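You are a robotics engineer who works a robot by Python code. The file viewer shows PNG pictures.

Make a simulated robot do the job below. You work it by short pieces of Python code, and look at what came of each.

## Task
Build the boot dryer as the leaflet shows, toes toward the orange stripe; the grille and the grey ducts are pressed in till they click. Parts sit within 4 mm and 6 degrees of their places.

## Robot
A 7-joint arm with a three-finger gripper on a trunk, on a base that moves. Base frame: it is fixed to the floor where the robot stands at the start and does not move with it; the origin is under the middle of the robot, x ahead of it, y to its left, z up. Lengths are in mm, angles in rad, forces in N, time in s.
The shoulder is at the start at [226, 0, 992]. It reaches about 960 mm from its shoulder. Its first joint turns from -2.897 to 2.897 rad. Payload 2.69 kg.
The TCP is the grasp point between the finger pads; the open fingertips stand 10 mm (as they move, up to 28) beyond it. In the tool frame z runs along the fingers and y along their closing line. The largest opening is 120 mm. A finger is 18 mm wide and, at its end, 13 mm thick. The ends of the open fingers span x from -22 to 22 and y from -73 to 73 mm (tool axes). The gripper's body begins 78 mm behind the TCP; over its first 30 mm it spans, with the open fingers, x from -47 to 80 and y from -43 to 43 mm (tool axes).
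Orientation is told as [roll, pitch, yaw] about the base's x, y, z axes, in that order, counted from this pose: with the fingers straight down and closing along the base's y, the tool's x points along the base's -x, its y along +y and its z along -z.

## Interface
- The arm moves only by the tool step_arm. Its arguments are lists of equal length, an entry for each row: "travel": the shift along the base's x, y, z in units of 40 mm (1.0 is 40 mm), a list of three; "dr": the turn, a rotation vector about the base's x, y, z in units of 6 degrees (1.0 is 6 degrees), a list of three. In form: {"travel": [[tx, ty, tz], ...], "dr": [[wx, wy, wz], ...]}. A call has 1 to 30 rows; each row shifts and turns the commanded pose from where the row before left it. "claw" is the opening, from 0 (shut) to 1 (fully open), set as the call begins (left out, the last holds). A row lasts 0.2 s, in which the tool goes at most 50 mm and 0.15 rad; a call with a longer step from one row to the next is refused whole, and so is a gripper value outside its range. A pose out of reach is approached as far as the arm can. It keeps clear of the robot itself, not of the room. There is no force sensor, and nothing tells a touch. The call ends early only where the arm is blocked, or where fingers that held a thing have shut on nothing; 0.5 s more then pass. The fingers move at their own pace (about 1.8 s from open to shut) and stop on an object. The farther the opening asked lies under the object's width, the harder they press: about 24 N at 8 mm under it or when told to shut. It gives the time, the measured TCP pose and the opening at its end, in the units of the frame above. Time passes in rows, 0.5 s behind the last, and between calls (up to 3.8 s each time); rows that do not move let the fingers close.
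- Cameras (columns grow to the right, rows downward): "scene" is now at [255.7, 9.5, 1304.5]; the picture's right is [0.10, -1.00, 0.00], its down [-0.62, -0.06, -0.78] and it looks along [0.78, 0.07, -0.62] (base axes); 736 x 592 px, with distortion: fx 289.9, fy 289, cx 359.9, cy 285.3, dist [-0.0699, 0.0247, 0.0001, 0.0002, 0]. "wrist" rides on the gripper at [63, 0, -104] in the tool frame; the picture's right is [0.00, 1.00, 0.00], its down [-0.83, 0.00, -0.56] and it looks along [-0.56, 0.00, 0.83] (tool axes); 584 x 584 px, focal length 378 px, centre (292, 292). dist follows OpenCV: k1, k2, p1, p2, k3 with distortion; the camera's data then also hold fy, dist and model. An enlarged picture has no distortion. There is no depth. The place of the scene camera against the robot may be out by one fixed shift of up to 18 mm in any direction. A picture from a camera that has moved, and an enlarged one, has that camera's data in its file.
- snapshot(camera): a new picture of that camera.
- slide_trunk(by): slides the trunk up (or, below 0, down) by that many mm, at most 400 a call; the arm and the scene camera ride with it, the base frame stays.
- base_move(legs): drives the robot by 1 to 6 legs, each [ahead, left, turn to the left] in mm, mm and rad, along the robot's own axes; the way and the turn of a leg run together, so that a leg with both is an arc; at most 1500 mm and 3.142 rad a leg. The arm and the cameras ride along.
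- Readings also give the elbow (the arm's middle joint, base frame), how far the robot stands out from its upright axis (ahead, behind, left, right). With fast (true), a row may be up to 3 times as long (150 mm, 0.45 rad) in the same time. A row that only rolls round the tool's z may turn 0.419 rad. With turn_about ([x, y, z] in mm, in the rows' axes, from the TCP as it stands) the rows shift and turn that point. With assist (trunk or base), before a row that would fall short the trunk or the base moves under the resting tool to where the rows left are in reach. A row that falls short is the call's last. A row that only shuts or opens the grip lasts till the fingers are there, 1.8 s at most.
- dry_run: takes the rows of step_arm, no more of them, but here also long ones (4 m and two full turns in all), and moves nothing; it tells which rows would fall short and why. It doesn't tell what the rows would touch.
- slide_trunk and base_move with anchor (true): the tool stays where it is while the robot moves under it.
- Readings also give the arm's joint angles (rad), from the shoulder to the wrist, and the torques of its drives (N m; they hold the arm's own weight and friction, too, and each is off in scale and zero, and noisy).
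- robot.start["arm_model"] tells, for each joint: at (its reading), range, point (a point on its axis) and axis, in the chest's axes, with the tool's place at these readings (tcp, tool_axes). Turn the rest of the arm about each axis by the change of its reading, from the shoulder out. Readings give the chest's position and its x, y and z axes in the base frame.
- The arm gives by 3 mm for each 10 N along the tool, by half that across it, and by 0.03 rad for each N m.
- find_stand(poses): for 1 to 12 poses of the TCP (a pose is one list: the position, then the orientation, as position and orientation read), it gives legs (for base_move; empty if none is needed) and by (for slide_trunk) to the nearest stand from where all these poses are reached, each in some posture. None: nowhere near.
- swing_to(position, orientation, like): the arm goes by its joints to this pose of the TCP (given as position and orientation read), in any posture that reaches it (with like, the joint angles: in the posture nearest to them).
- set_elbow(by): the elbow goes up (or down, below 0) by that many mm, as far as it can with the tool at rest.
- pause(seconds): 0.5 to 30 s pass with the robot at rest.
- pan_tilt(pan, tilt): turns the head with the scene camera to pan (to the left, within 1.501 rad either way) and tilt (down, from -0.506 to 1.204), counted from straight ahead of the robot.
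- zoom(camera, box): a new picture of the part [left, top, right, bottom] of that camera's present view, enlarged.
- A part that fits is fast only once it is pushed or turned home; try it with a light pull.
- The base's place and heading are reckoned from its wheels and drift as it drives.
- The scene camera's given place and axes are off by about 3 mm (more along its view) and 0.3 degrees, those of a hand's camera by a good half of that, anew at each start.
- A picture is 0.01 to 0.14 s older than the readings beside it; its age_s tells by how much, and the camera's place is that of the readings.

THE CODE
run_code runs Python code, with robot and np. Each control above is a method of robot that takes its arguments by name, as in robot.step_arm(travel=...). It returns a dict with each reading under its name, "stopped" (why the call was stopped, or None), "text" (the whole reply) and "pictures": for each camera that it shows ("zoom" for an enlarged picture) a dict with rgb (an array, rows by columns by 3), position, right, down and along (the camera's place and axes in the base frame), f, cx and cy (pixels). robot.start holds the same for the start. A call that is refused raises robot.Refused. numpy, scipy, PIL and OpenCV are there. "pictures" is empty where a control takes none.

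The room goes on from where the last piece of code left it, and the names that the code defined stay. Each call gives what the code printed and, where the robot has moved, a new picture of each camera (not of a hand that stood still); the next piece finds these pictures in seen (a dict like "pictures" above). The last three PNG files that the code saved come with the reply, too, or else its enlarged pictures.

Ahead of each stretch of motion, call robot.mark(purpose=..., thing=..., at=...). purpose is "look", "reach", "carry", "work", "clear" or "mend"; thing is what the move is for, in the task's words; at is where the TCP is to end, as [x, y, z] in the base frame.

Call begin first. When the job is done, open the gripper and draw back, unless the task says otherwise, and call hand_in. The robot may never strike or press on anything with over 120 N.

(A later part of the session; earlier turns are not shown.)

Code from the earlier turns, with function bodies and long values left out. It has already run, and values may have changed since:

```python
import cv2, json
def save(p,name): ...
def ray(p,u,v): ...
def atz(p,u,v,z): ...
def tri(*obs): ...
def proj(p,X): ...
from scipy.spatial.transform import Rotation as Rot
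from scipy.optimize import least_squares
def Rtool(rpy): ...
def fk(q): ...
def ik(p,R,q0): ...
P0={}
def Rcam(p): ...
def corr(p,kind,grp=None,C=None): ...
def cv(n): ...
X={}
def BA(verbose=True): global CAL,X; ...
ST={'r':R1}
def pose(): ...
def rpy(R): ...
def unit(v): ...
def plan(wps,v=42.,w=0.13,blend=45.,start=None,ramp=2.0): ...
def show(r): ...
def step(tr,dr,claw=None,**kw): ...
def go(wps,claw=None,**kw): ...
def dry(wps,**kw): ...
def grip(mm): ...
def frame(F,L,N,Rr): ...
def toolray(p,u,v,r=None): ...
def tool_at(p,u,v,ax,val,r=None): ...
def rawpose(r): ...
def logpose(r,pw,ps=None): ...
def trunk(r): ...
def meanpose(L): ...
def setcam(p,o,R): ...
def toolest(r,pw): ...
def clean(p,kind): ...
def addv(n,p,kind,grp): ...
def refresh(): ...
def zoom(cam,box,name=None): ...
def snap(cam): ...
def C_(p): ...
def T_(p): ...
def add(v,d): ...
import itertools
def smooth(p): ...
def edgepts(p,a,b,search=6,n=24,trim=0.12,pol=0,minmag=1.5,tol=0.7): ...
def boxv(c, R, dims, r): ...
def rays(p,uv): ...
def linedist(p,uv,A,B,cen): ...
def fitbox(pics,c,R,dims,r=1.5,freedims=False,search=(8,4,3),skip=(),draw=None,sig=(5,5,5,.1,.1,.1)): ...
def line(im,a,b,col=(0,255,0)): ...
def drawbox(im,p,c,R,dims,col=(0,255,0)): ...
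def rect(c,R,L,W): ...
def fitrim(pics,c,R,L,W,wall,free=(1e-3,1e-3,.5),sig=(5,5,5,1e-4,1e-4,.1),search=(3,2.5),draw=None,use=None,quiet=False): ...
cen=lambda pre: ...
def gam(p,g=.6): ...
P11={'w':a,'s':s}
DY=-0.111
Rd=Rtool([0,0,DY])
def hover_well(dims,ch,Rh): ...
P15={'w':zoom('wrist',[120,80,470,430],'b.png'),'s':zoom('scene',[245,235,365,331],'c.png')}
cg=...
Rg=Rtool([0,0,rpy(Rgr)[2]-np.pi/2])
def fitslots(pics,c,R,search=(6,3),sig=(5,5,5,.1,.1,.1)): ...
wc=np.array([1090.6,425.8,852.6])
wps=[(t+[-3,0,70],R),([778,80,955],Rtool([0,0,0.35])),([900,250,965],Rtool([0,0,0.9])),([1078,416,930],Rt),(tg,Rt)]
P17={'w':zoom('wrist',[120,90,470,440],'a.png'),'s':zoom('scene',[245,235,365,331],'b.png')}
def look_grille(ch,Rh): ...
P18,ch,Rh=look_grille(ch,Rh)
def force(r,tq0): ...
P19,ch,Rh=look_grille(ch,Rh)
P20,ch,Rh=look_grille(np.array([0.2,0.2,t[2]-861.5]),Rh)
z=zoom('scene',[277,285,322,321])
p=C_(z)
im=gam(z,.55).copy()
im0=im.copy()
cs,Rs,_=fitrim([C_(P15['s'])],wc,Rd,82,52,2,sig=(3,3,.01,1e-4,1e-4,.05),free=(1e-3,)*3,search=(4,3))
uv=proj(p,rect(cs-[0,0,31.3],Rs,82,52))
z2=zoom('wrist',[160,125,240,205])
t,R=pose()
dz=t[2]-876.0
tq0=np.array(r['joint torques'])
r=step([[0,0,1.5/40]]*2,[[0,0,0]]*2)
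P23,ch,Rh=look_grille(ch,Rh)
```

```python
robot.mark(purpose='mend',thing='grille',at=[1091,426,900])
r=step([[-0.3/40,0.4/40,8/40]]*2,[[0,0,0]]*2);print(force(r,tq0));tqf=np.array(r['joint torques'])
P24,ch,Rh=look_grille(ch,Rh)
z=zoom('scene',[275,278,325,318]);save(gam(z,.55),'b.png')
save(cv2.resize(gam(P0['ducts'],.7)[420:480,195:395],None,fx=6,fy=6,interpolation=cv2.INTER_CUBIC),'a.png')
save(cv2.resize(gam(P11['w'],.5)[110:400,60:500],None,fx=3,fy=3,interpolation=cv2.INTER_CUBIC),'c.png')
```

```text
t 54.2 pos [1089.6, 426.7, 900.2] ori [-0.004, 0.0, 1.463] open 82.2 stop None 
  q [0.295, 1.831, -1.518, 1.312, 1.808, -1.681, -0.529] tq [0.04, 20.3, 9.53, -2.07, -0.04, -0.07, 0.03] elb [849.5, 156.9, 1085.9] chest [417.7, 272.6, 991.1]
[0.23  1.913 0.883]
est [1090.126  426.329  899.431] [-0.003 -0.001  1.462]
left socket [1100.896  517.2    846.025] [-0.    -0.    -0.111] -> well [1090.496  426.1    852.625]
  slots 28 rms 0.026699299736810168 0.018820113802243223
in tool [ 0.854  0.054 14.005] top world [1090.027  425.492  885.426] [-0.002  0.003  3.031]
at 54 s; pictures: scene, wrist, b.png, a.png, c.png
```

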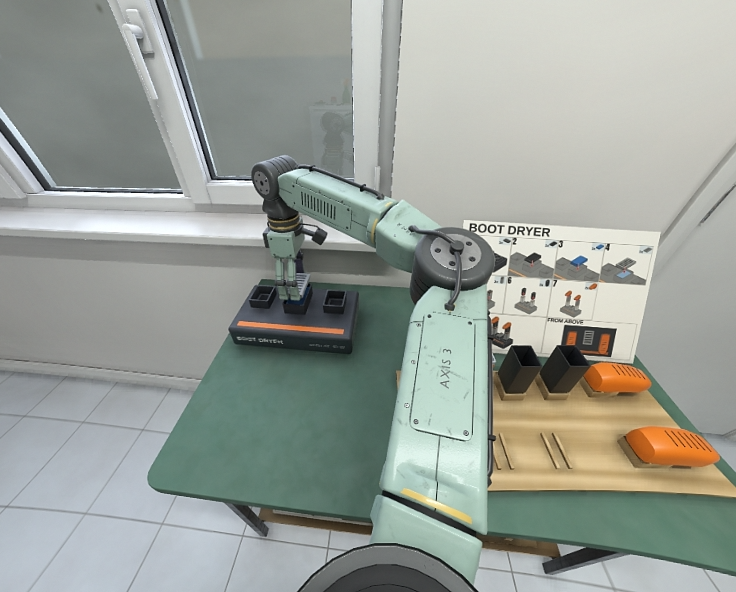

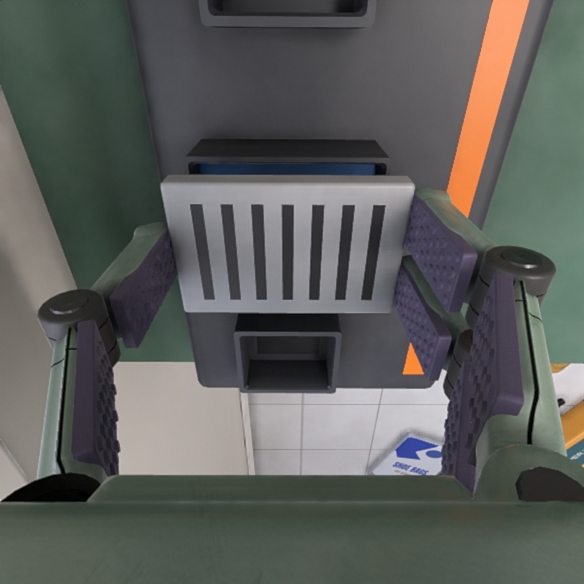

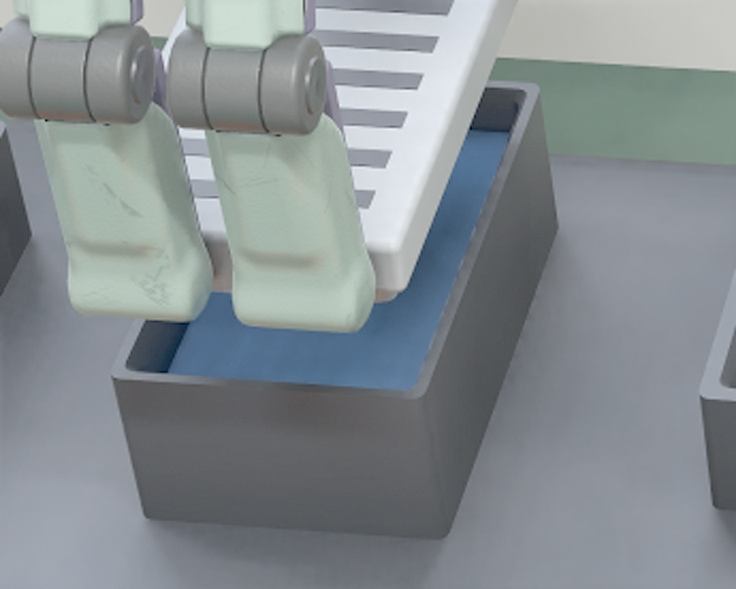

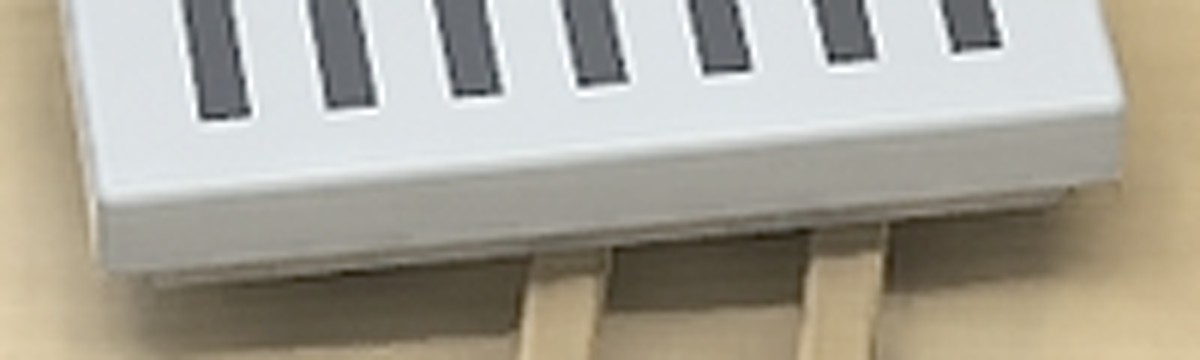

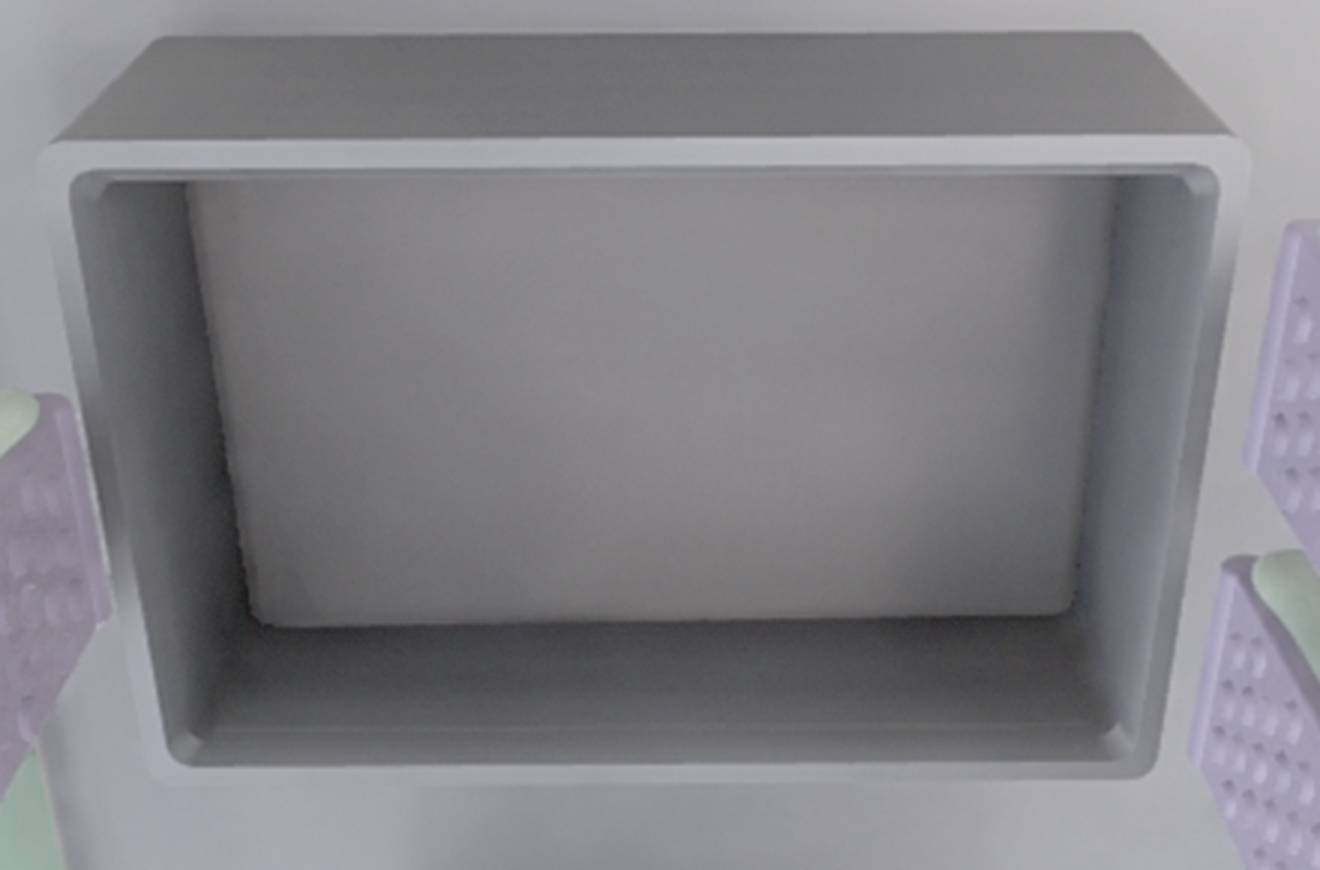

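```python
r=step([[0.25/40,0.2/40,-10/40],[0.25/40,0.2/40,-6/40],[0,0,-3.3/40]],[[0,0,0]]*3);print(force(r,tqf))
P25,ch,Rh=look_grille(ch,Rh)
r=grip(90)
P26,ch,Rh=look_grille(ch+[0,0,1.5],Rh)
```

```text
t 55.1 pos [1092.4, 426.9, 879.7] ori [-0.004, 0.002, 1.461] open 82.2 stop None 
  q [0.297, 1.817, -1.552, 1.328, 1.803, -1.646, -0.524] tq [-0.93, 19.55, 9.47, -2.6, -0.09, 0.48, 0.01] elb [852.5, 159.1, 1079.9] chest [417.7, 272.6, 990.9]
[ 1.804  1.779 -1.372]
est [1091.714  426.442  879.944] [-0.003  0.     1.46 ]
left socket [1101.487  516.821  846.223] [-0.    -0.    -0.112] -> well [1091.087  425.721  852.823]
  slots 28 rms 0.02413328571593364 0.02337181560113581
in tool [ 0.89   0.107 13.993] top world [1091.557  425.561  865.951] [-0.001  0.002  3.03 ]
t 55.6 pos [1091.0, 426.3, 880.9] ori [-0.004, 0.002, 1.461] open 90.3 stop None 
  q [0.297, 1.817, -1.552, 1.328, 1.803, -1.646, -0.524] tq [0.37, 19.63, 9.65, -1.86, -0.02, 0.1, -0.01] elb [849.9, 156.2, 1079.4] chest [417.7, 272.6, 990.8]
est [1091.139  426.454  880.44 ] [-0.003  0.001  1.461]
left socket [1100.824  516.266  846.616] [-0.    -0.    -0.112] -> well [1090.424  425.166  853.216]
  slots 28 rms 0.026115411422365547 0.02236501312025203
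in tool [ 1.761  0.319 15.433] top world [1090.678  424.719  865.007] [-0.001  0.003  3.032]
at 56 s; pictures: scene, wrist, a.png, b.png
```

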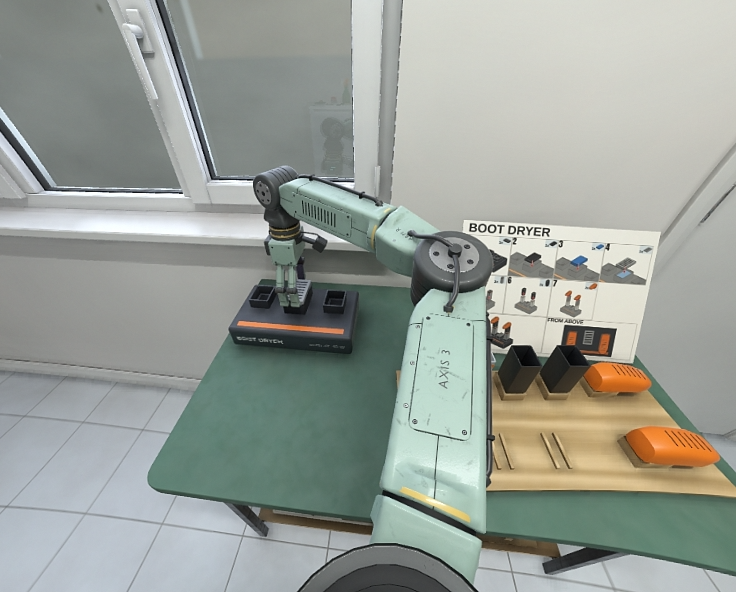

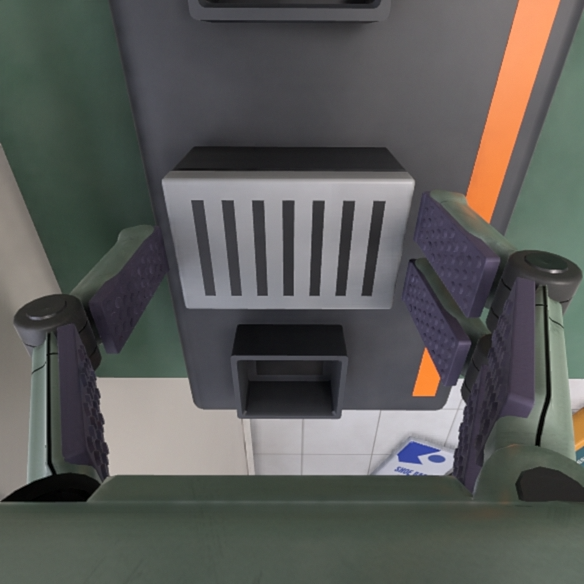

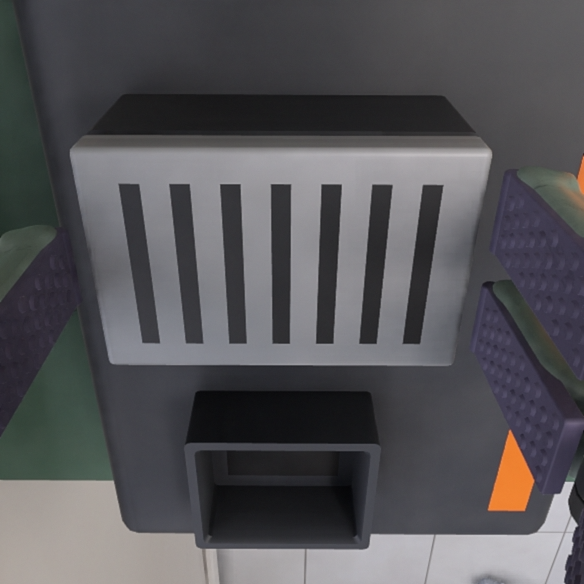

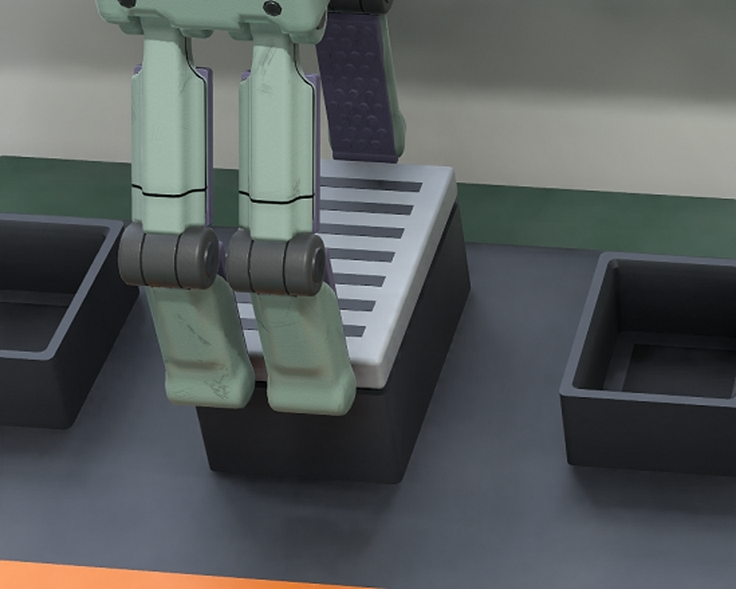

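```python
robot.mark(purpose='work',thing='grille',at=[1091,425,891])
r=step([[0,-0.5/40,6/40],[0,-0.5/40,6/40]],[[0,0,0]]*2)
r=step([[0,0,4/40],[0,0,1/40],[0,0,0]],[[0,0,0]]*3,claw=40/120)
tq0=np.array(r['joint torques'])
t,R=pose();dz=t[2]-872.0
r=step([[0,0,-dz/6/40]]*6,[[0,0,0]]*6);print(force(r,tq0))
P27,ch,Rh=look_grille(np.array([0.5,0.1,28.3]),Rh)
r=step([[0,0,10/40],[0,0,10/40],[0,0,8/40]],[[0,0,0]]*3)
P28,ch,Rh=look_grille(np.array([0.5,0.1,pose()[0][2]-863.5]),Rh)
```

```text
t 56.4 pos [1092.4, 425.3, 892.7] ori [-0.004, 0.002, 1.461] open 90.3 stop None 
  q [0.295, 1.827, -1.536, 1.318, 1.81, -1.667, -0.529] tq [-0.51, 19.91, 9.16, -2.43, 0.06, -0.05, 0.05] elb [853.9, 161.0, 1084.6] chest [417.7, 272.7, 990.8]
t 57.4 pos [1091.0, 425.8, 897.1] ori [-0.004, 0.002, 1.461] open 39.8 stop None 
  q [0.293, 1.833, -1.529, 1.311, 1.813, -1.676, -0.531] tq [0.02, 19.74, 9.55, -1.9, 0.08, 0.08, -0.02] elb [847.8, 159.0, 1086.0] chest [417.7, 272.7, 990.8]
t 58.9 pos [1090.9, 426.4, 892.3] ori [-0.005, 0.0, 1.461] open 41.8 stop None 
  q [0.293, 1.815, -1.527, 1.316, 1.794, -1.67, -0.527] tq [-0.52, 2.42, -3.64, 1.38, -0.15, 0.84, 0.05] elb [851.4, 159.7, 1079.9] chest [414.2, 271.2, 991.5]
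[  2.641   2.153 -37.662]
est [1090.152  425.904  891.724] [-0.006 -0.001  1.46 ]
left socket [1101.182  516.818  846.28 ] [-0.    -0.    -0.113] -> well [1090.782  425.718  852.88 ]
  slots 19 rms 0.02873761996197628 0.013340774895467138
in tool [ 0.692 -0.505 28.276] top world [1090.76   425.17   863.451] [-0.002  0.005  3.031]
t 60.0 pos [1091.1, 425.5, 901.1] ori [-0.002, 0.002, 1.461] open 40.1 stop None 
  q [0.293, 1.838, -1.529, 1.307, 1.817, -1.679, -0.534] tq [0.34, 19.84, 9.46, -1.88, -0.04, 0.21, 0.04] elb [851.8, 160.6, 1084.6] chest [417.2, 272.4, 990.7]
est [1091.594  425.419  900.715] [-0.003  0.001  1.462]
left socket [1101.199  516.562  846.944] [-0.    -0.    -0.111] -> well [1090.799  425.462  853.544]
  slots 21 rms 0.032617583102447466 -0.010823694410982012
in tool [ 0.548  0.773 36.6  ] top world [1090.859  424.904  864.114] [-0.005  0.002  3.033]
at 60 s; pictures: scene, wrist, a.png, b.png
```

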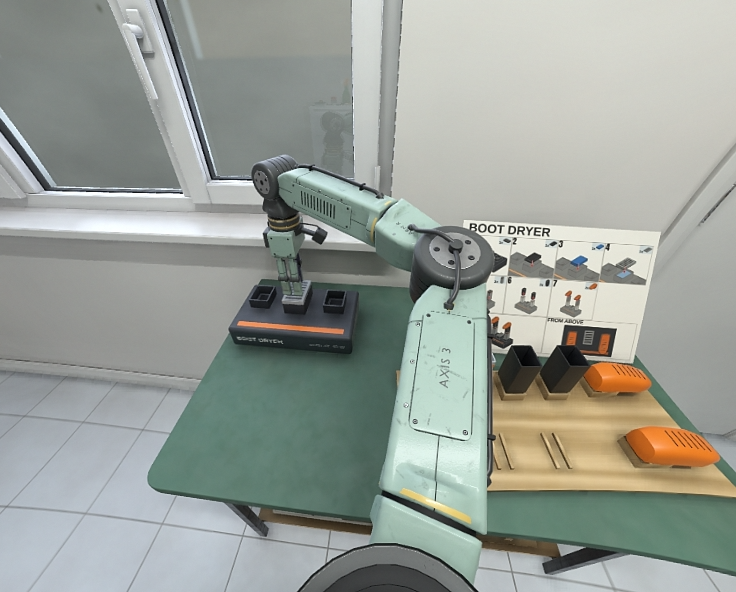

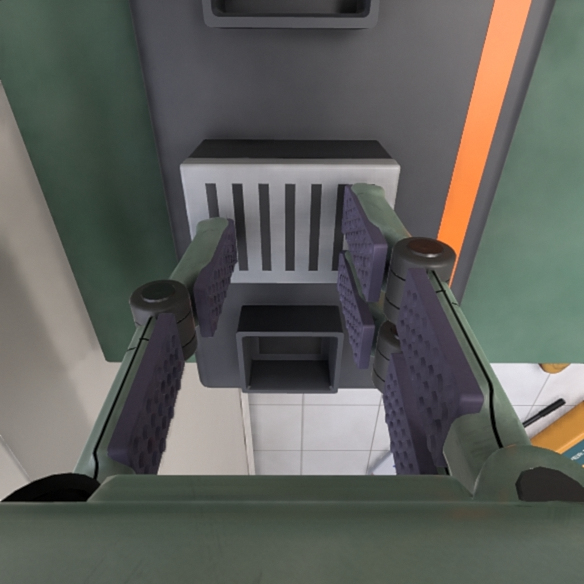

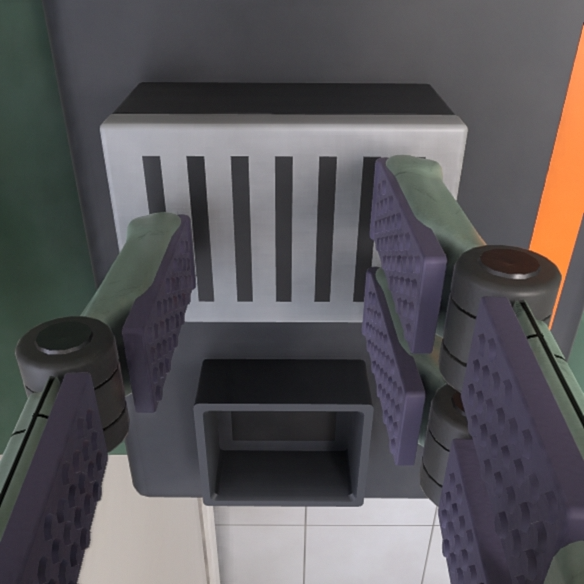

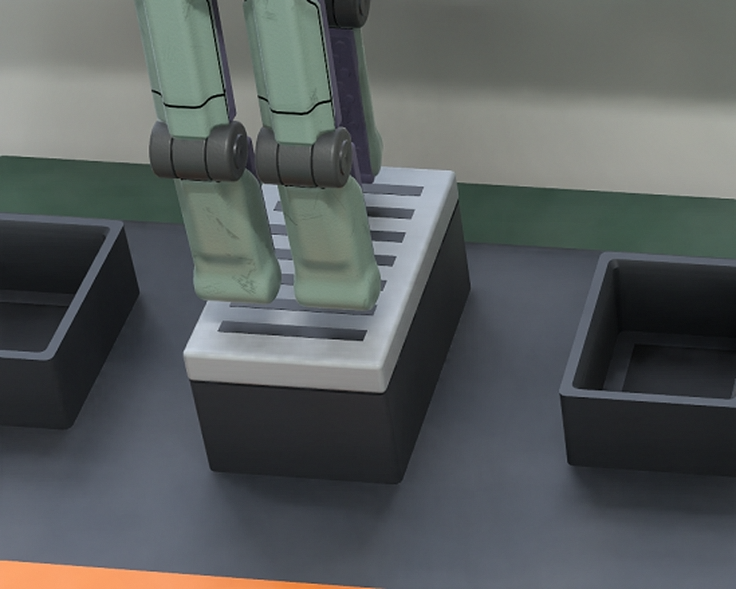

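```python
robot.mark(purpose='work',thing='grille',at=[1091,425,878])
r=step([[-0.5/40,0,-2/40],[0,0,-3/40],[0,0,-3/40]],[[0,0,0]]*3,claw=90/120)
dz=pose()[0][2]-878.0
r=step([[0,0,-dz/2/40]]*2,[[0,0,0]]*2);tqf=np.array([0.2,19.65,9.55,-2.0,-0.03,0.08,0.03]);print(force(r,tqf))
r=grip(77);print(force(r,tqf))
P29,ch,Rh=look_grille(np.array([0.5,0.2,pose()[0][2]-863.5]),Rh)
r=step([[0,0,1.2/40]],[[0,0,0]]);print(force(r,tqf))
P30,ch,Rh=look_grille(ch,Rh)
```

```text
t 61.0 pos [1091.8, 424.8, 890.9] ori [-0.004, 0.002, 1.461] open 90.1 stop None 
  q [0.298, 1.826, -1.532, 1.321, 1.806, -1.669, -0.525] tq [0.29, 19.88, 9.06, -2.03, 0.08, 0.08, -0.01] elb [854.6, 157.2, 1084.4] chest [417.1, 272.4, 990.9]
t 61.6 pos [1090.2, 427.0, 876.8] ori [-0.004, 0.002, 1.463] open 90.1 stop None 
  q [0.3, 1.806, -1.539, 1.335, 1.791, -1.653, -0.52] tq [0.34, 20.75, 9.69, -1.73, -0.02, 0.13, 0.04] elb [848.7, 155.6, 1078.4] chest [417.2, 272.4, 990.9]
[-0.027 -0.005  0.879]
t 62.7 pos [1090.4, 426.9, 877.3] ori [-0.005, 0.002, 1.463] open 82.1 stop None 
  q [0.302, 1.806, -1.539, 1.335, 1.789, -1.653, -0.52] tq [0.28, 19.73, 9.36, -2.17, -0.01, 0.03, 0.01] elb [850.5, 154.3, 1077.6] chest [417.1, 272.3, 990.9]
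[-0.076 -0.238 -0.178]
est [1090.167  426.569  878.33 ] [-0.004  0.001  1.462]
left socket [1100.361  517.505  845.486] [-0.    -0.    -0.112] -> well [1089.961  426.405  852.086]
  slots 28 rms 0.02776451758968198 0.024770088887777632
in tool [ 0.605  0.123 15.714] top world [1090.039  425.954  862.617] [-0.001  0.001  3.031]
t 63.1 pos [1090.4, 426.9, 877.3] ori [-0.005, 0.002, 1.463] open 82.1 stop None 
  q [0.302, 1.806, -1.539, 1.335, 1.789, -1.653, -0.52] tq [0.26, 21.08, 10.57, -2.2, 0.0, -0.09, 0.05] elb [850.5, 154.3, 1077.6] chest [417.2, 272.4, 990.9]
[-0.546 -0.44   3.103]
est [1090.163  426.575  878.296] [-0.004  0.001  1.462]
left socket [1100.328  517.485  845.506] [-0.    -0.    -0.111] -> well [1089.928  426.385  852.106]
  slots 28 rms 0.023910428004140373 0.02089363586534959
in tool [ 0.62   0.137 15.665] top world [1090.017  425.945  862.632] [-0.001  0.001  3.031]
at 63 s; pictures: scene, wrist, a.png, b.png
```

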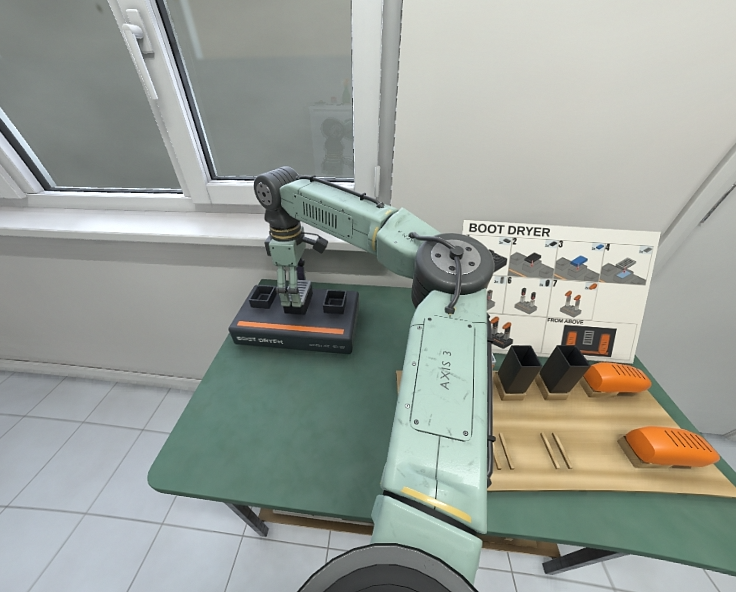

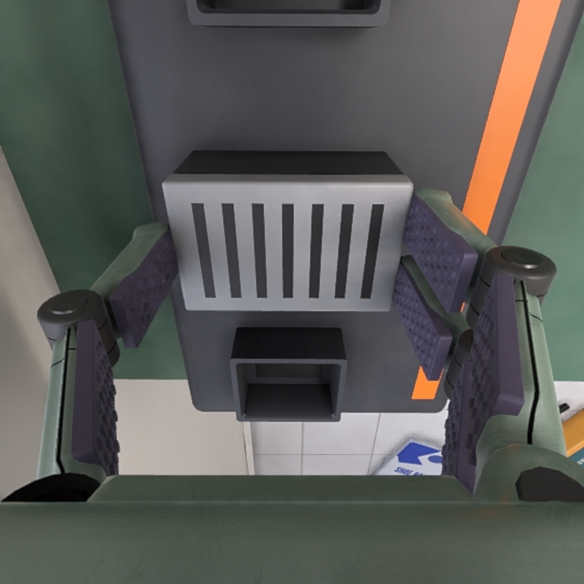

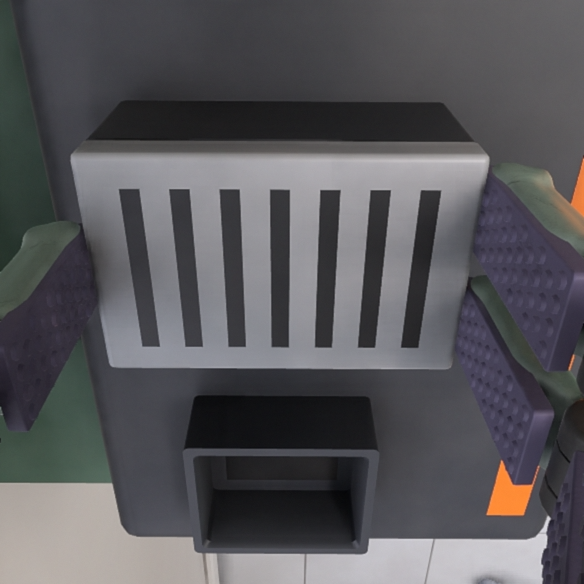

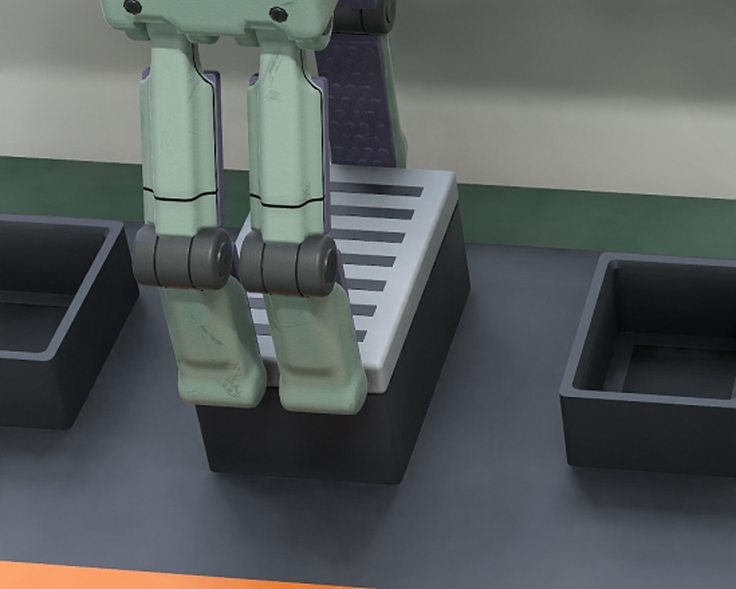

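```python
refresh()
Rtr=Rtool([0,0,-0.022])
D={}
for n,vs in (('g1',('s_du','w_du','5sd')),('g2',('5wf','w_du','5sd')),('b1',('w_bd','d0','5sd')),('b2',('w_bd','d0'))):
    c_,R_,d_=fitrim([cv(v) for v in vs],cen(n),Rtr,50,40,2,free=(1,1,1),quiet=True);D[n]=(c_,R_);print(n,c_,rpy(R_),d_)
robot.mark(purpose='clear',thing='grille',at=[1091,425,920])
r=step([[0,0,-1.2/40]],[[0,0,0]],claw=91/120)
Rg=Rtool([0,0,rpy(D['g1'][1])[2]+np.pi/2]);cg=D['g1'][0]
t,R=pose()
wps=[(t+[0,0,65],R),(cg+[0,0,68],Rg),(cg+[0,0,36],Rg)]
robot.mark(purpose='reach',thing='grey duct',at=(cg+[0,0,-3]).tolist())
r=go(wps,blend=[30,25])
P31={'w':zoom('wrist',[120,60,470,410]),'s':snap('scene')};logpose(r,P31['w'],P31['s'])
t,R=toolest(r,P31['w'])
c_,R_,d_=fitrim([C_(P31['w'])],cg,D['g1'][1],50,40,2,sig=(3,3,3,1e-4,1e-4,.05),free=(1e-3,1e-3,1),search=(7,4,3),draw='a.png');print(c_,rpy(R_),d_,'tool',R.T@(c_-t),rpy(R))
```

```text
g1 [879.618 146.393 893.352] [-0.    -0.    -0.023] [50.026 39.992  1.998]
g2 [877.957  56.369 892.916] [ 0.     0.    -0.023] [50.042 40.023  1.975]
b1 [874.935 -32.708 879.23 ] [-0.    0.   -0.02] [49.536 39.905  1.781]
Traceback (most recent call last):
  File "code51", line 6, in <module>
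    c_,R_,d_=fitrim([cv(v) for v in vs],cen(n),Rtr,50,40,2,free=(1,1,1),quiet=True);D[n]=(c_,R_);print(n,c_,rpy(R_),d_)
                                        ~~~^^^
  File "code27", line 46, in <lambda>
    cen=lambda pre:np.mean([X[pre+k] for k in('FL','FR','NR','NL')],0)
                            ~^^^^^^^
KeyError: 'b2NR'
at 63 s; pictures: none, as the robot has not moved
```

```python
c_,R_,d_=fitrim([cv(v) for v in('w_bd','d0')],(X['b2NL']+X['b2FR'])/2,Rtr,50,40,2,free=(.1,.1,.1),quiet=True);D['b2']=(c_,R_);print(c_,rpy(R_))
robot.mark(purpose='clear',thing='grille',at=[1091,425,920])
r=step([[0,0,-1.2/40]],[[0,0,0]],claw=91/120)
Rg=Rtool([0,0,rpy(D['g1'][1])[2]+np.pi/2]);cg=D['g1'][0]
t,R=pose()
r=step([[0,0,10/40],[0,0,20/40]],[[0,0,0]]*2) if False else r
wps=[(t+[0,0,65],R),(cg+[0,0,68],Rg),(cg+[0,0,36],Rg)]
robot.mark(purpose='reach',thing='grey duct',at=(cg+[0,0,-3]).tolist())
r=go(wps,blend=[30,25])
def look_duct(n):
    r=ST['r'];P={'w':zoom('wrist',[120,60,470,410]),'s':snap('scene')};logpose(r,P['w'],P['s'])
    t,R=toolest(r,P['w'])
    c_,R_,d_=fitrim([C_(P['w'])],*D[n],50,40,2,sig=(3,3,3,1e-4,1e-4,.05),free=(1e-3,1e-3,1),search=(5,4,3),draw='a.png');print(c_,rpy(R_),d_,'tool',R.T@(c_-t),rpy(R))
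    return P,c_-t,rpy(R_)[2]
P31,dlt,yw=look_duct('g1')
g=zoom('scene',[262,262,342,326],'b.png')
```

```text
[ 872.729 -122.166  879.58 ] [ 0.     0.    -0.024]
t 63.8 pos [1091.3, 424.4, 878.3] ori [-0.005, 0.002, 1.463] open 90.4 stop None 
  q [0.302, 1.806, -1.538, 1.335, 1.789, -1.653, -0.52] tq [-0.16, 19.68, 9.19, -1.5, 0.03, 0.05, -0.08] elb [849.2, 158.4, 1075.1] chest [417.1, 272.4, 990.9]
t 66.6 pos [877.9, 149.0, 931.3] ori [0.0, -0.003, 1.543] open 90.4 stop None 
  q [1.311, 1.826, -1.22, 2.103, 1.976, -1.731, -0.777] tq [-0.62, 13.53, 9.0, -3.67, 0.04, -0.14, -0.06] elb [601.6, -74.2, 1093.6] chest [416.1, 272.7, 993.0]
  edges [(0, 0, 0, 24, -0.01), (0, 0, 1, 24, 0.03), (0, 0, 2, 24, -0.03), (0, 0, 3, 24, 0.01), (0, 1, 0, 21, -0.03), (0, 1, 2, 24, 0.01), (0, 1, 3, 24, 0.02)]
[879.8   147.041 893.243] [ 0.    -0.    -0.022] [50.    40.     1.927] tool [ 1.818 -1.32  36.935] [ 0.002 -0.002  1.543]
at 67 s; pictures: scene, wrist, a.png, b.png
```

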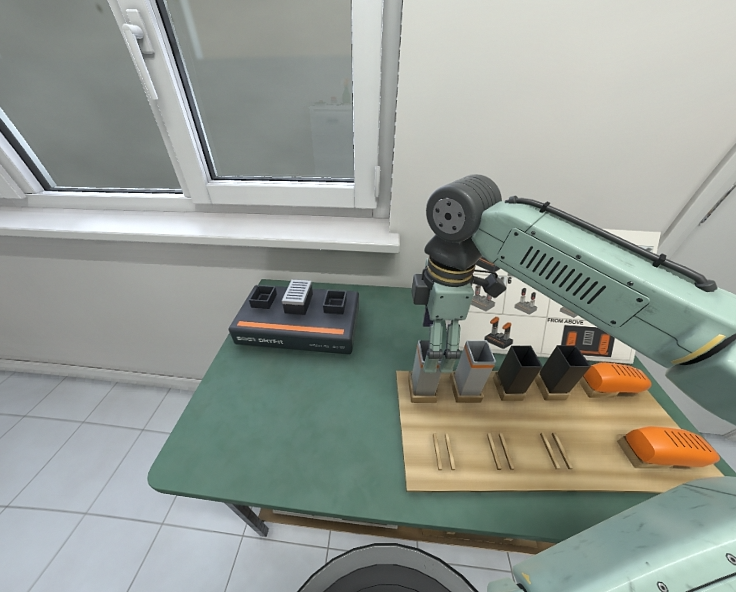

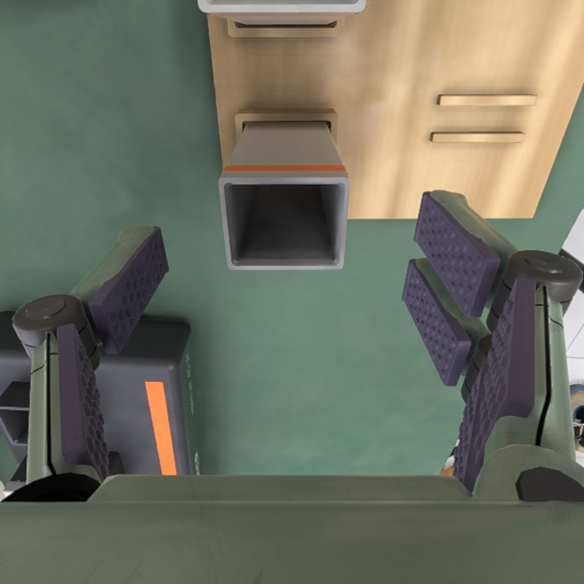

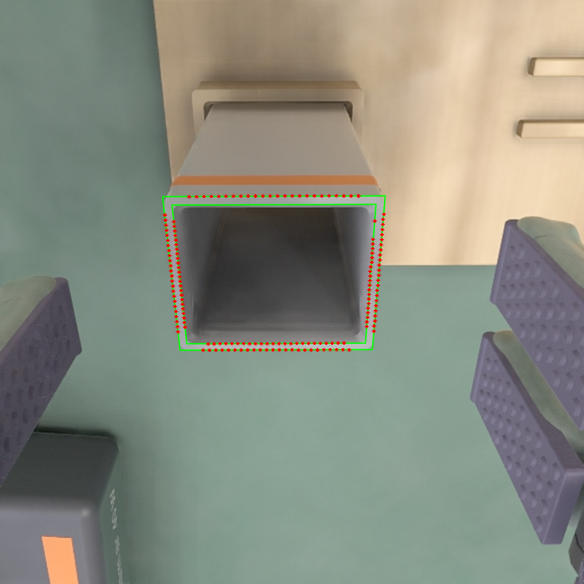

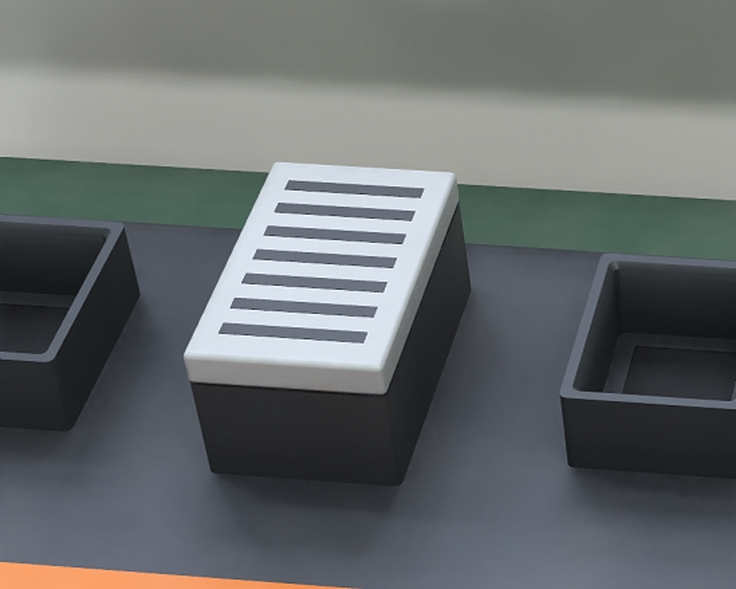

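```python
def take_duct(dlt,yw,deep=-3.):
    t,R=pose();Rg=Rtool([0,0,yw+np.pi/2])
    go([(t+dlt-Rg@[0.3,0.15,deep],Rg)],v=20,claw=62/120)
    r=grip(41);return in_hand([0.3,0.15,deep],Rot.from_euler('z',np.pi/2).as_matrix())
def in_hand(c,R,draw='a.png'):
    r=ST['r'];p=zoom('wrist',[150,90,440,380]);logpose(r,p)
    c_,R_,d_=fitrim([T_(p)],c,R,50,40,2,sig=(3,3,3,.05,.05,.05),free=(1e-3,1e-3,.3),search=(6,4,3),draw=draw);print('in hand',c_,'axis',R_[:,2],'x',R_[:,0],d_)
    return p,c_,R_
p32,ch,Rh=take_duct(dlt,yw)
```

```text
t 67.7 pos [880.9, 146.1, 888.8] ori [0.001, -0.001, 1.551] open 61.7 stop None 
  q [1.311, 1.765, -1.293, 2.149, 1.888, -1.691, -0.773] tq [0.47, 13.28, 9.12, -3.47, 0.01, 0.02, -0.03] elb [604.4, -77.5, 1069.9] chest [416.0, 272.6, 993.0]
t 68.5 pos [880.9, 145.9, 888.9] ori [0.001, -0.001, 1.551] open 50.1 stop None 
  q [1.311, 1.765, -1.293, 2.147, 1.888, -1.691, -0.773] tq [-0.06, 13.21, 8.8, -2.72, -0.03, 0.09, -0.02] elb [604.4, -77.5, 1069.9] chest [416.0, 272.5, 993.0]
  edges [(0, 0, 0, 24, 0.09), (0, 0, 1, 24, 0.07), (0, 0, 2, 24, -0.08), (0, 0, 3, 24, -0.07), (0, 1, 0, 10, -0.24), (0, 1, 1, 24, -0.07), (0, 1, 2, 15, 0.12), (0, 1, 3, 24, 0.07)]
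in hand [-0.107  0.068 -3.362] axis [ 0.005 -0.002  1.   ] x [0.001 1.    0.002] [50.    40.     2.049]
at 69 s; pictures: scene, wrist, a.png
```

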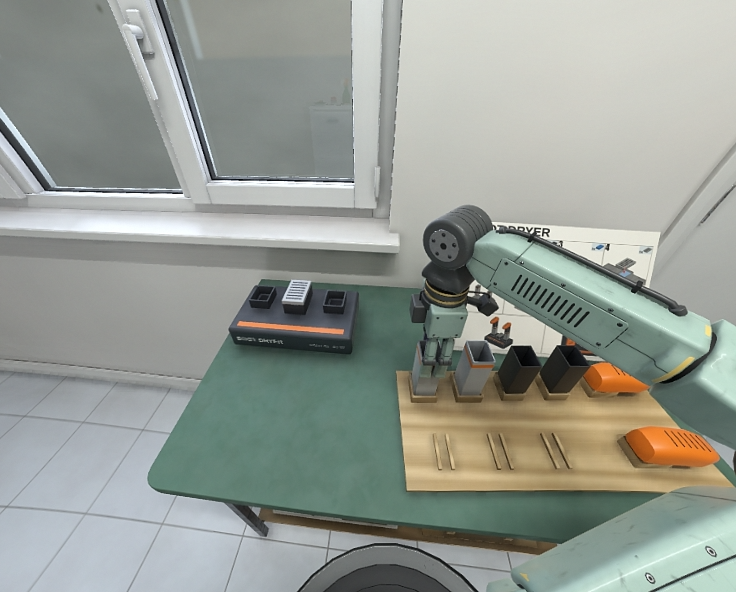

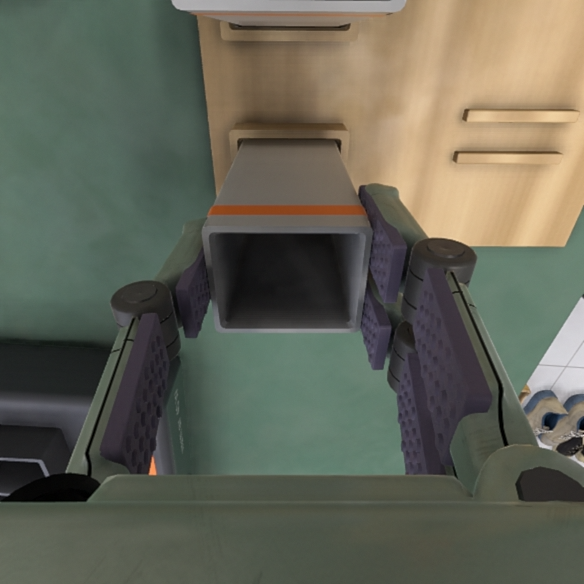

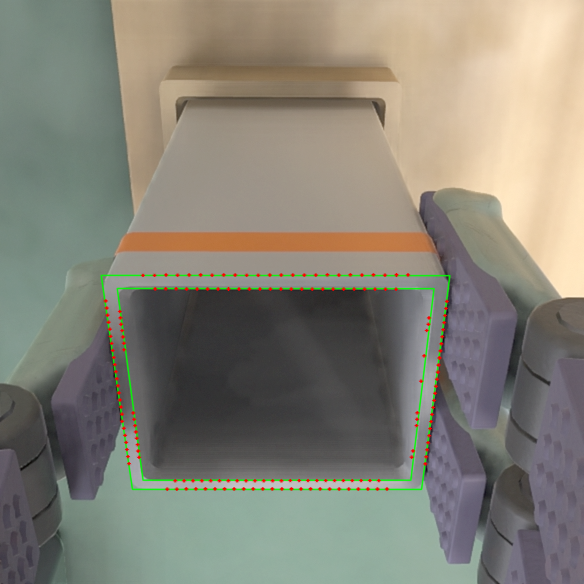

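```python
SL=np.array([1101.1,516.8,846.1]);SR=np.array([1080.7,334.0,846.1])
Rt=Rtool([0,0,DY+np.pi/2])
t,R=pose();tg=SL+[0,0,12+126]-Rt@ch
wps=[(t+[0,0,70],R),([960,300,1015],Rtool([0,0,1.51])),(tg+[0,0,34],Rt),(tg,Rt)]
dry(wps,blend=[30,60,22])
robot.mark(purpose='carry',thing='grey duct',at=(tg-[0,0,36]).tolist())
r=go(wps,blend=[30,60,22],v=38,ramp=2.5)
P33={'w':zoom('wrist',[200,85,380,265],'b.png'),'s':zoom('scene',[205,200,345,320],'c.png')};logpose(r,P33['w'],P33['s'])
p33,ch,Rh=in_hand(ch,Rh)
```

```text
15 rows every row is in reach
t 72.1 pos [1099.1, 517.7, 982.4] ori [0.002, -0.003, 1.465] open 50.1 stop None 
  q [-0.026, 1.948, -1.562, 0.918, 1.874, -1.803, -0.586] tq [0.21, 21.51, 7.87, -2.98, 0.04, 0.0, -0.06] elb [853.6, 271.0, 1124.9] chest [416.0, 272.6, 992.7]
  edges [(0, 0, 0, 24, 0.08), (0, 0, 1, 24, 0.08), (0, 0, 2, 22, -0.08), (0, 0, 3, 24, -0.08), (0, 1, 0, 10, -0.23), (0, 1, 1, 24, -0.08), (0, 1, 2, 13, 0.12), (0, 1, 3, 24, 0.09)]
in hand [-0.068  0.054 -3.396] axis [ 0.004 -0.002  1.   ] x [0.    1.    0.002] [50.    40.     2.061]
at 72 s; pictures: scene, wrist, b.png, c.png, a.png
```

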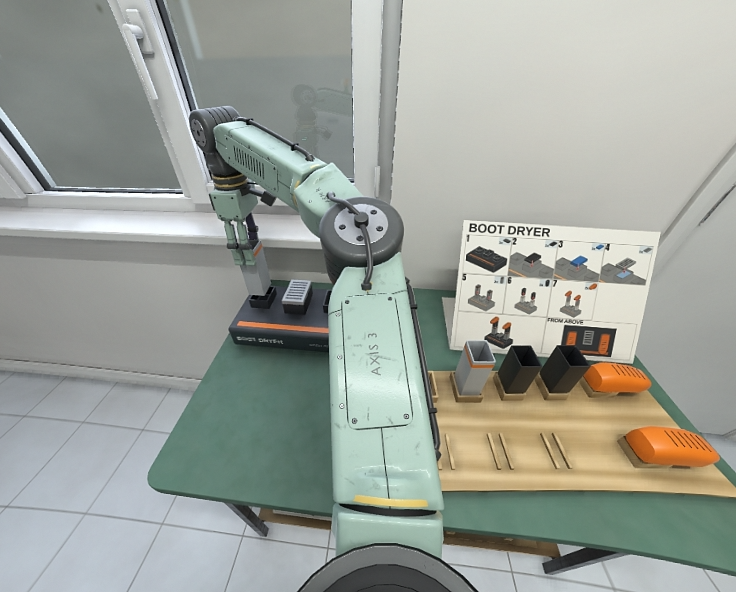

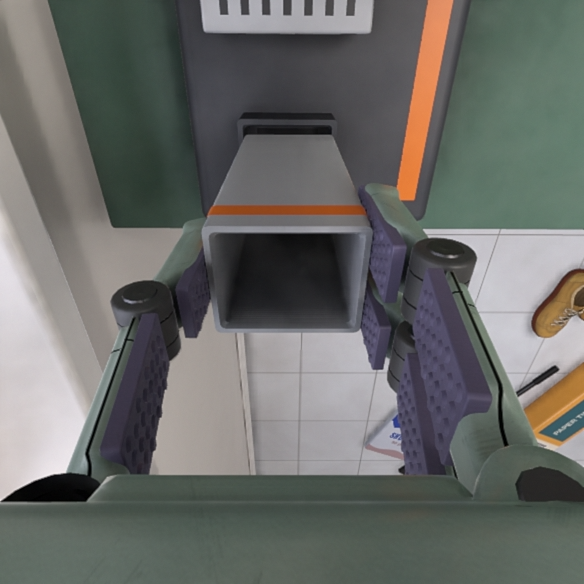

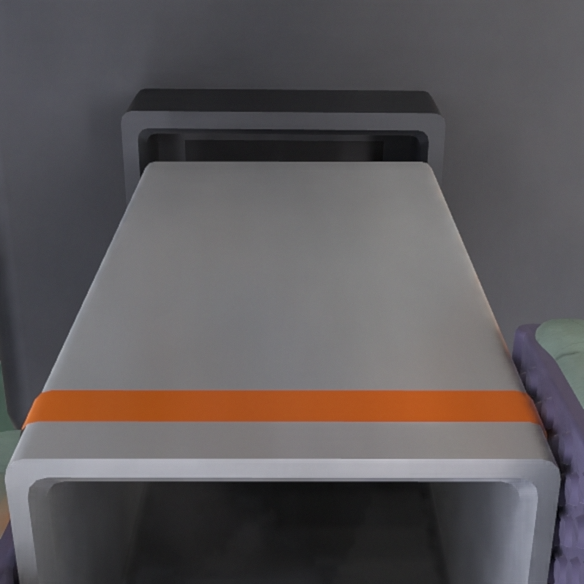

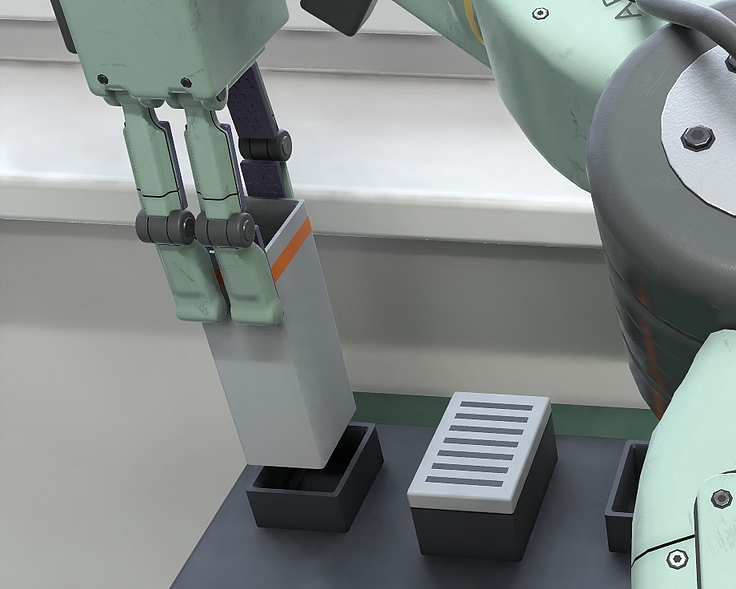

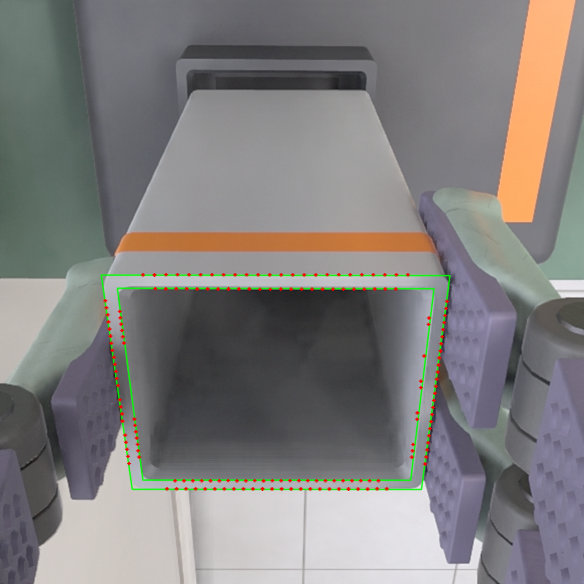

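```python
def fitrim2(pics,c,R,L,W,wall,occ=(),sig=(3,3,.5,.03),search=(5,3),draw=None,inner=True):
    c0=np.array(c,float);Ra=R;x=np.zeros(4)
    def geo(x):
        c=c0+x[:3];R=Rot.from_euler('z',x[3]).as_matrix()@Ra;return c,R,[rect(c,R,L,W),rect(c,R,L-2*wall,W-2*wall)]
    for sr in search:
        c,R,G=geo(x);E=[]
        for pi,p in enumerate(pics):
            cc=proj(p,c)[0];H=[cv2.convexHull(proj(p,o).astype(np.float32)) for o in occ]
            for g in((0,1) if inner else (0,)):
                uv=proj(p,G[g])
                for i in range(4):
                    j=(i+1)%4;e=unit(uv[j]-uv[i]);s=np.sign(np.array([-e[1],e[0]])@(uv[i]-cc));l=np.linalg.norm(G[g][i]-G[g][j])
                    ts=np.linspace(2.5/l,1-2.5/l,80);vis=np.array([all(cv2.pointPolygonTest(h,tuple(map(float,uv[i]+(uv[j]-uv[i])*t)),True)<-(sr+2) for h in H) for t in ts])
                    for k,run in itertools.groupby(range(80),lambda k:vis[k]):
                        run=list(run)
                        if not k or len(run)<5: continue
                        a,b=[uv[i]+(uv[j]-uv[i])*ts[m] for m in(run[0],run[-1])]
                        q=edgepts(p,a,b,sr,n=14,trim=0,pol=(0 if g==0 else s),minmag=1.0,tol=.6)
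                        if len(q)>=7:E.append((pi,g,i,j,q))
        def f(x,sp=False):
            c,R,G=geo(x);o=[linedist(pics[pi],q,G[g][i],G[g][j],c) for pi,g,i,j,q in E]
            return o if sp else np.concatenate([np.concatenate(o)/.6,x/np.array(sig)])
        x=least_squares(f,x,loss='soft_l1',f_scale=.5,x_scale=np.array(sig)).x
    print('  edges',[(pi,g,i,round(float(o.mean()),2)) for (pi,g,i,j,q),o in zip(E,f(x,True))])
    c,R,G=geo(x)
    if draw:
        ims=[]
        for pi,p in enumerate(pics):
            im=gam(p,.7).copy()
            for g in G:
                uv=proj(p,g)
                for i in range(4): line(im,uv[i],uv[(i+1)%4])
            for k,g,i,j,q in E:
                if k==pi:
                    for u in q: cv2.circle(im,(int(u[0]*16),int(u[1]*16)),18,(255,0,0),-1,cv2.LINE_AA,4)
            ims.append(im[:584])
        save(np.concatenate(ims,1),draw)
    return c,R
t,R=toolest(r,P33['w']);print(t,rpy(R),tg)
pp=[C_(P33['w']),C_(P33['s'])]
cd,Rdd,dd=fitbox(pp,t+R@ch,R@Rh,[50,40,120],r=2.0,freedims=[1e-3,1e-3,5],sig=(.1,.1,.1,.01,.01,.003),search=(10,5,3),draw='a.png');bot=cd+Rdd[:,2]*dd[2];print(cd,rpy(Rdd),dd,'bottom',bot)
oc=[boxv(cd,Rdd,dd,0)]
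for q in (pp[:1],pp[1:],pp):
    cs,Rs=fitrim2(q,SL,Rd,59,49,3,oc,draw='b.png');print(cs,rpy(Rs))
print('wrist-only bottom',t+R@(ch+Rh[:,2]*120),[atz(pp[0],u,161.7,cd[2]-120) for u in(143.5,432.5)])
```

```text
[1099.23   517.575  982.636] [ 0.003 -0.002  1.466] [1101.156  516.686  980.738]
  edges [(0, 0, 1, 13, 0.15), (0, 1, 5, 9, 0.41), (0, 4, 5, 21, -0.01), (1, 0, 2, 16, 0.04), (1, 0, 1, 24, -0.08), (1, 1, 5, 24, -0.04), (1, 5, 7, 24, 0.0), (1, 6, 7, 20, 0.09)]
[1099.196  517.646  986.   ] [ 0.002  0.004 -0.102] [ 50.     40.    124.883] bottom [1098.661  517.898  861.118]
  edges [(0, 0, 0, 0.02), (0, 0, 1, -0.05), (0, 0, 2, 0.01), (0, 1, 0, 0.13), (0, 1, 1, 0.05), (0, 1, 2, 0.11)]
[1100.157  516.566  846.722] [ 0.     0.    -0.111]
  edges [(0, 0, 0, -0.03), (0, 0, 1, 0.02), (0, 0, 2, 0.09), (0, 0, 3, -0.09), (0, 1, 0, 0.02), (0, 1, 1, 0.01), (0, 1, 2, -0.05), (0, 1, 3, 0.09)]
[1101.274  517.74   846.131] [ 0.     0.    -0.111]
  edges [(0, 0, 0, -0.09), (0, 0, 1, 0.4), (0, 0, 2, -0.0), (0, 1, 0, 0.02), (0, 1, 1, 0.49), (0, 1, 2, 0.12), (1, 0, 0, 0.02), (1, 0, 1, -0.23), (1, 0, 2, 0.01), (1, 1, 0, 0.11), (1, 1, 1, -0.23), (1, 1, 2, -0.15), (1, 1, 3, 0.19)]
[1100.233  516.954  847.12 ] [ 0.     0.    -0.115]
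wrist-only bottom [1099.104  517.362  866.032] [array([1121.374,  494.48 ,  866.   ]), array([1072.517,  499.511,  866.   ])]
at 72 s; pictures: a.png, b.png
```

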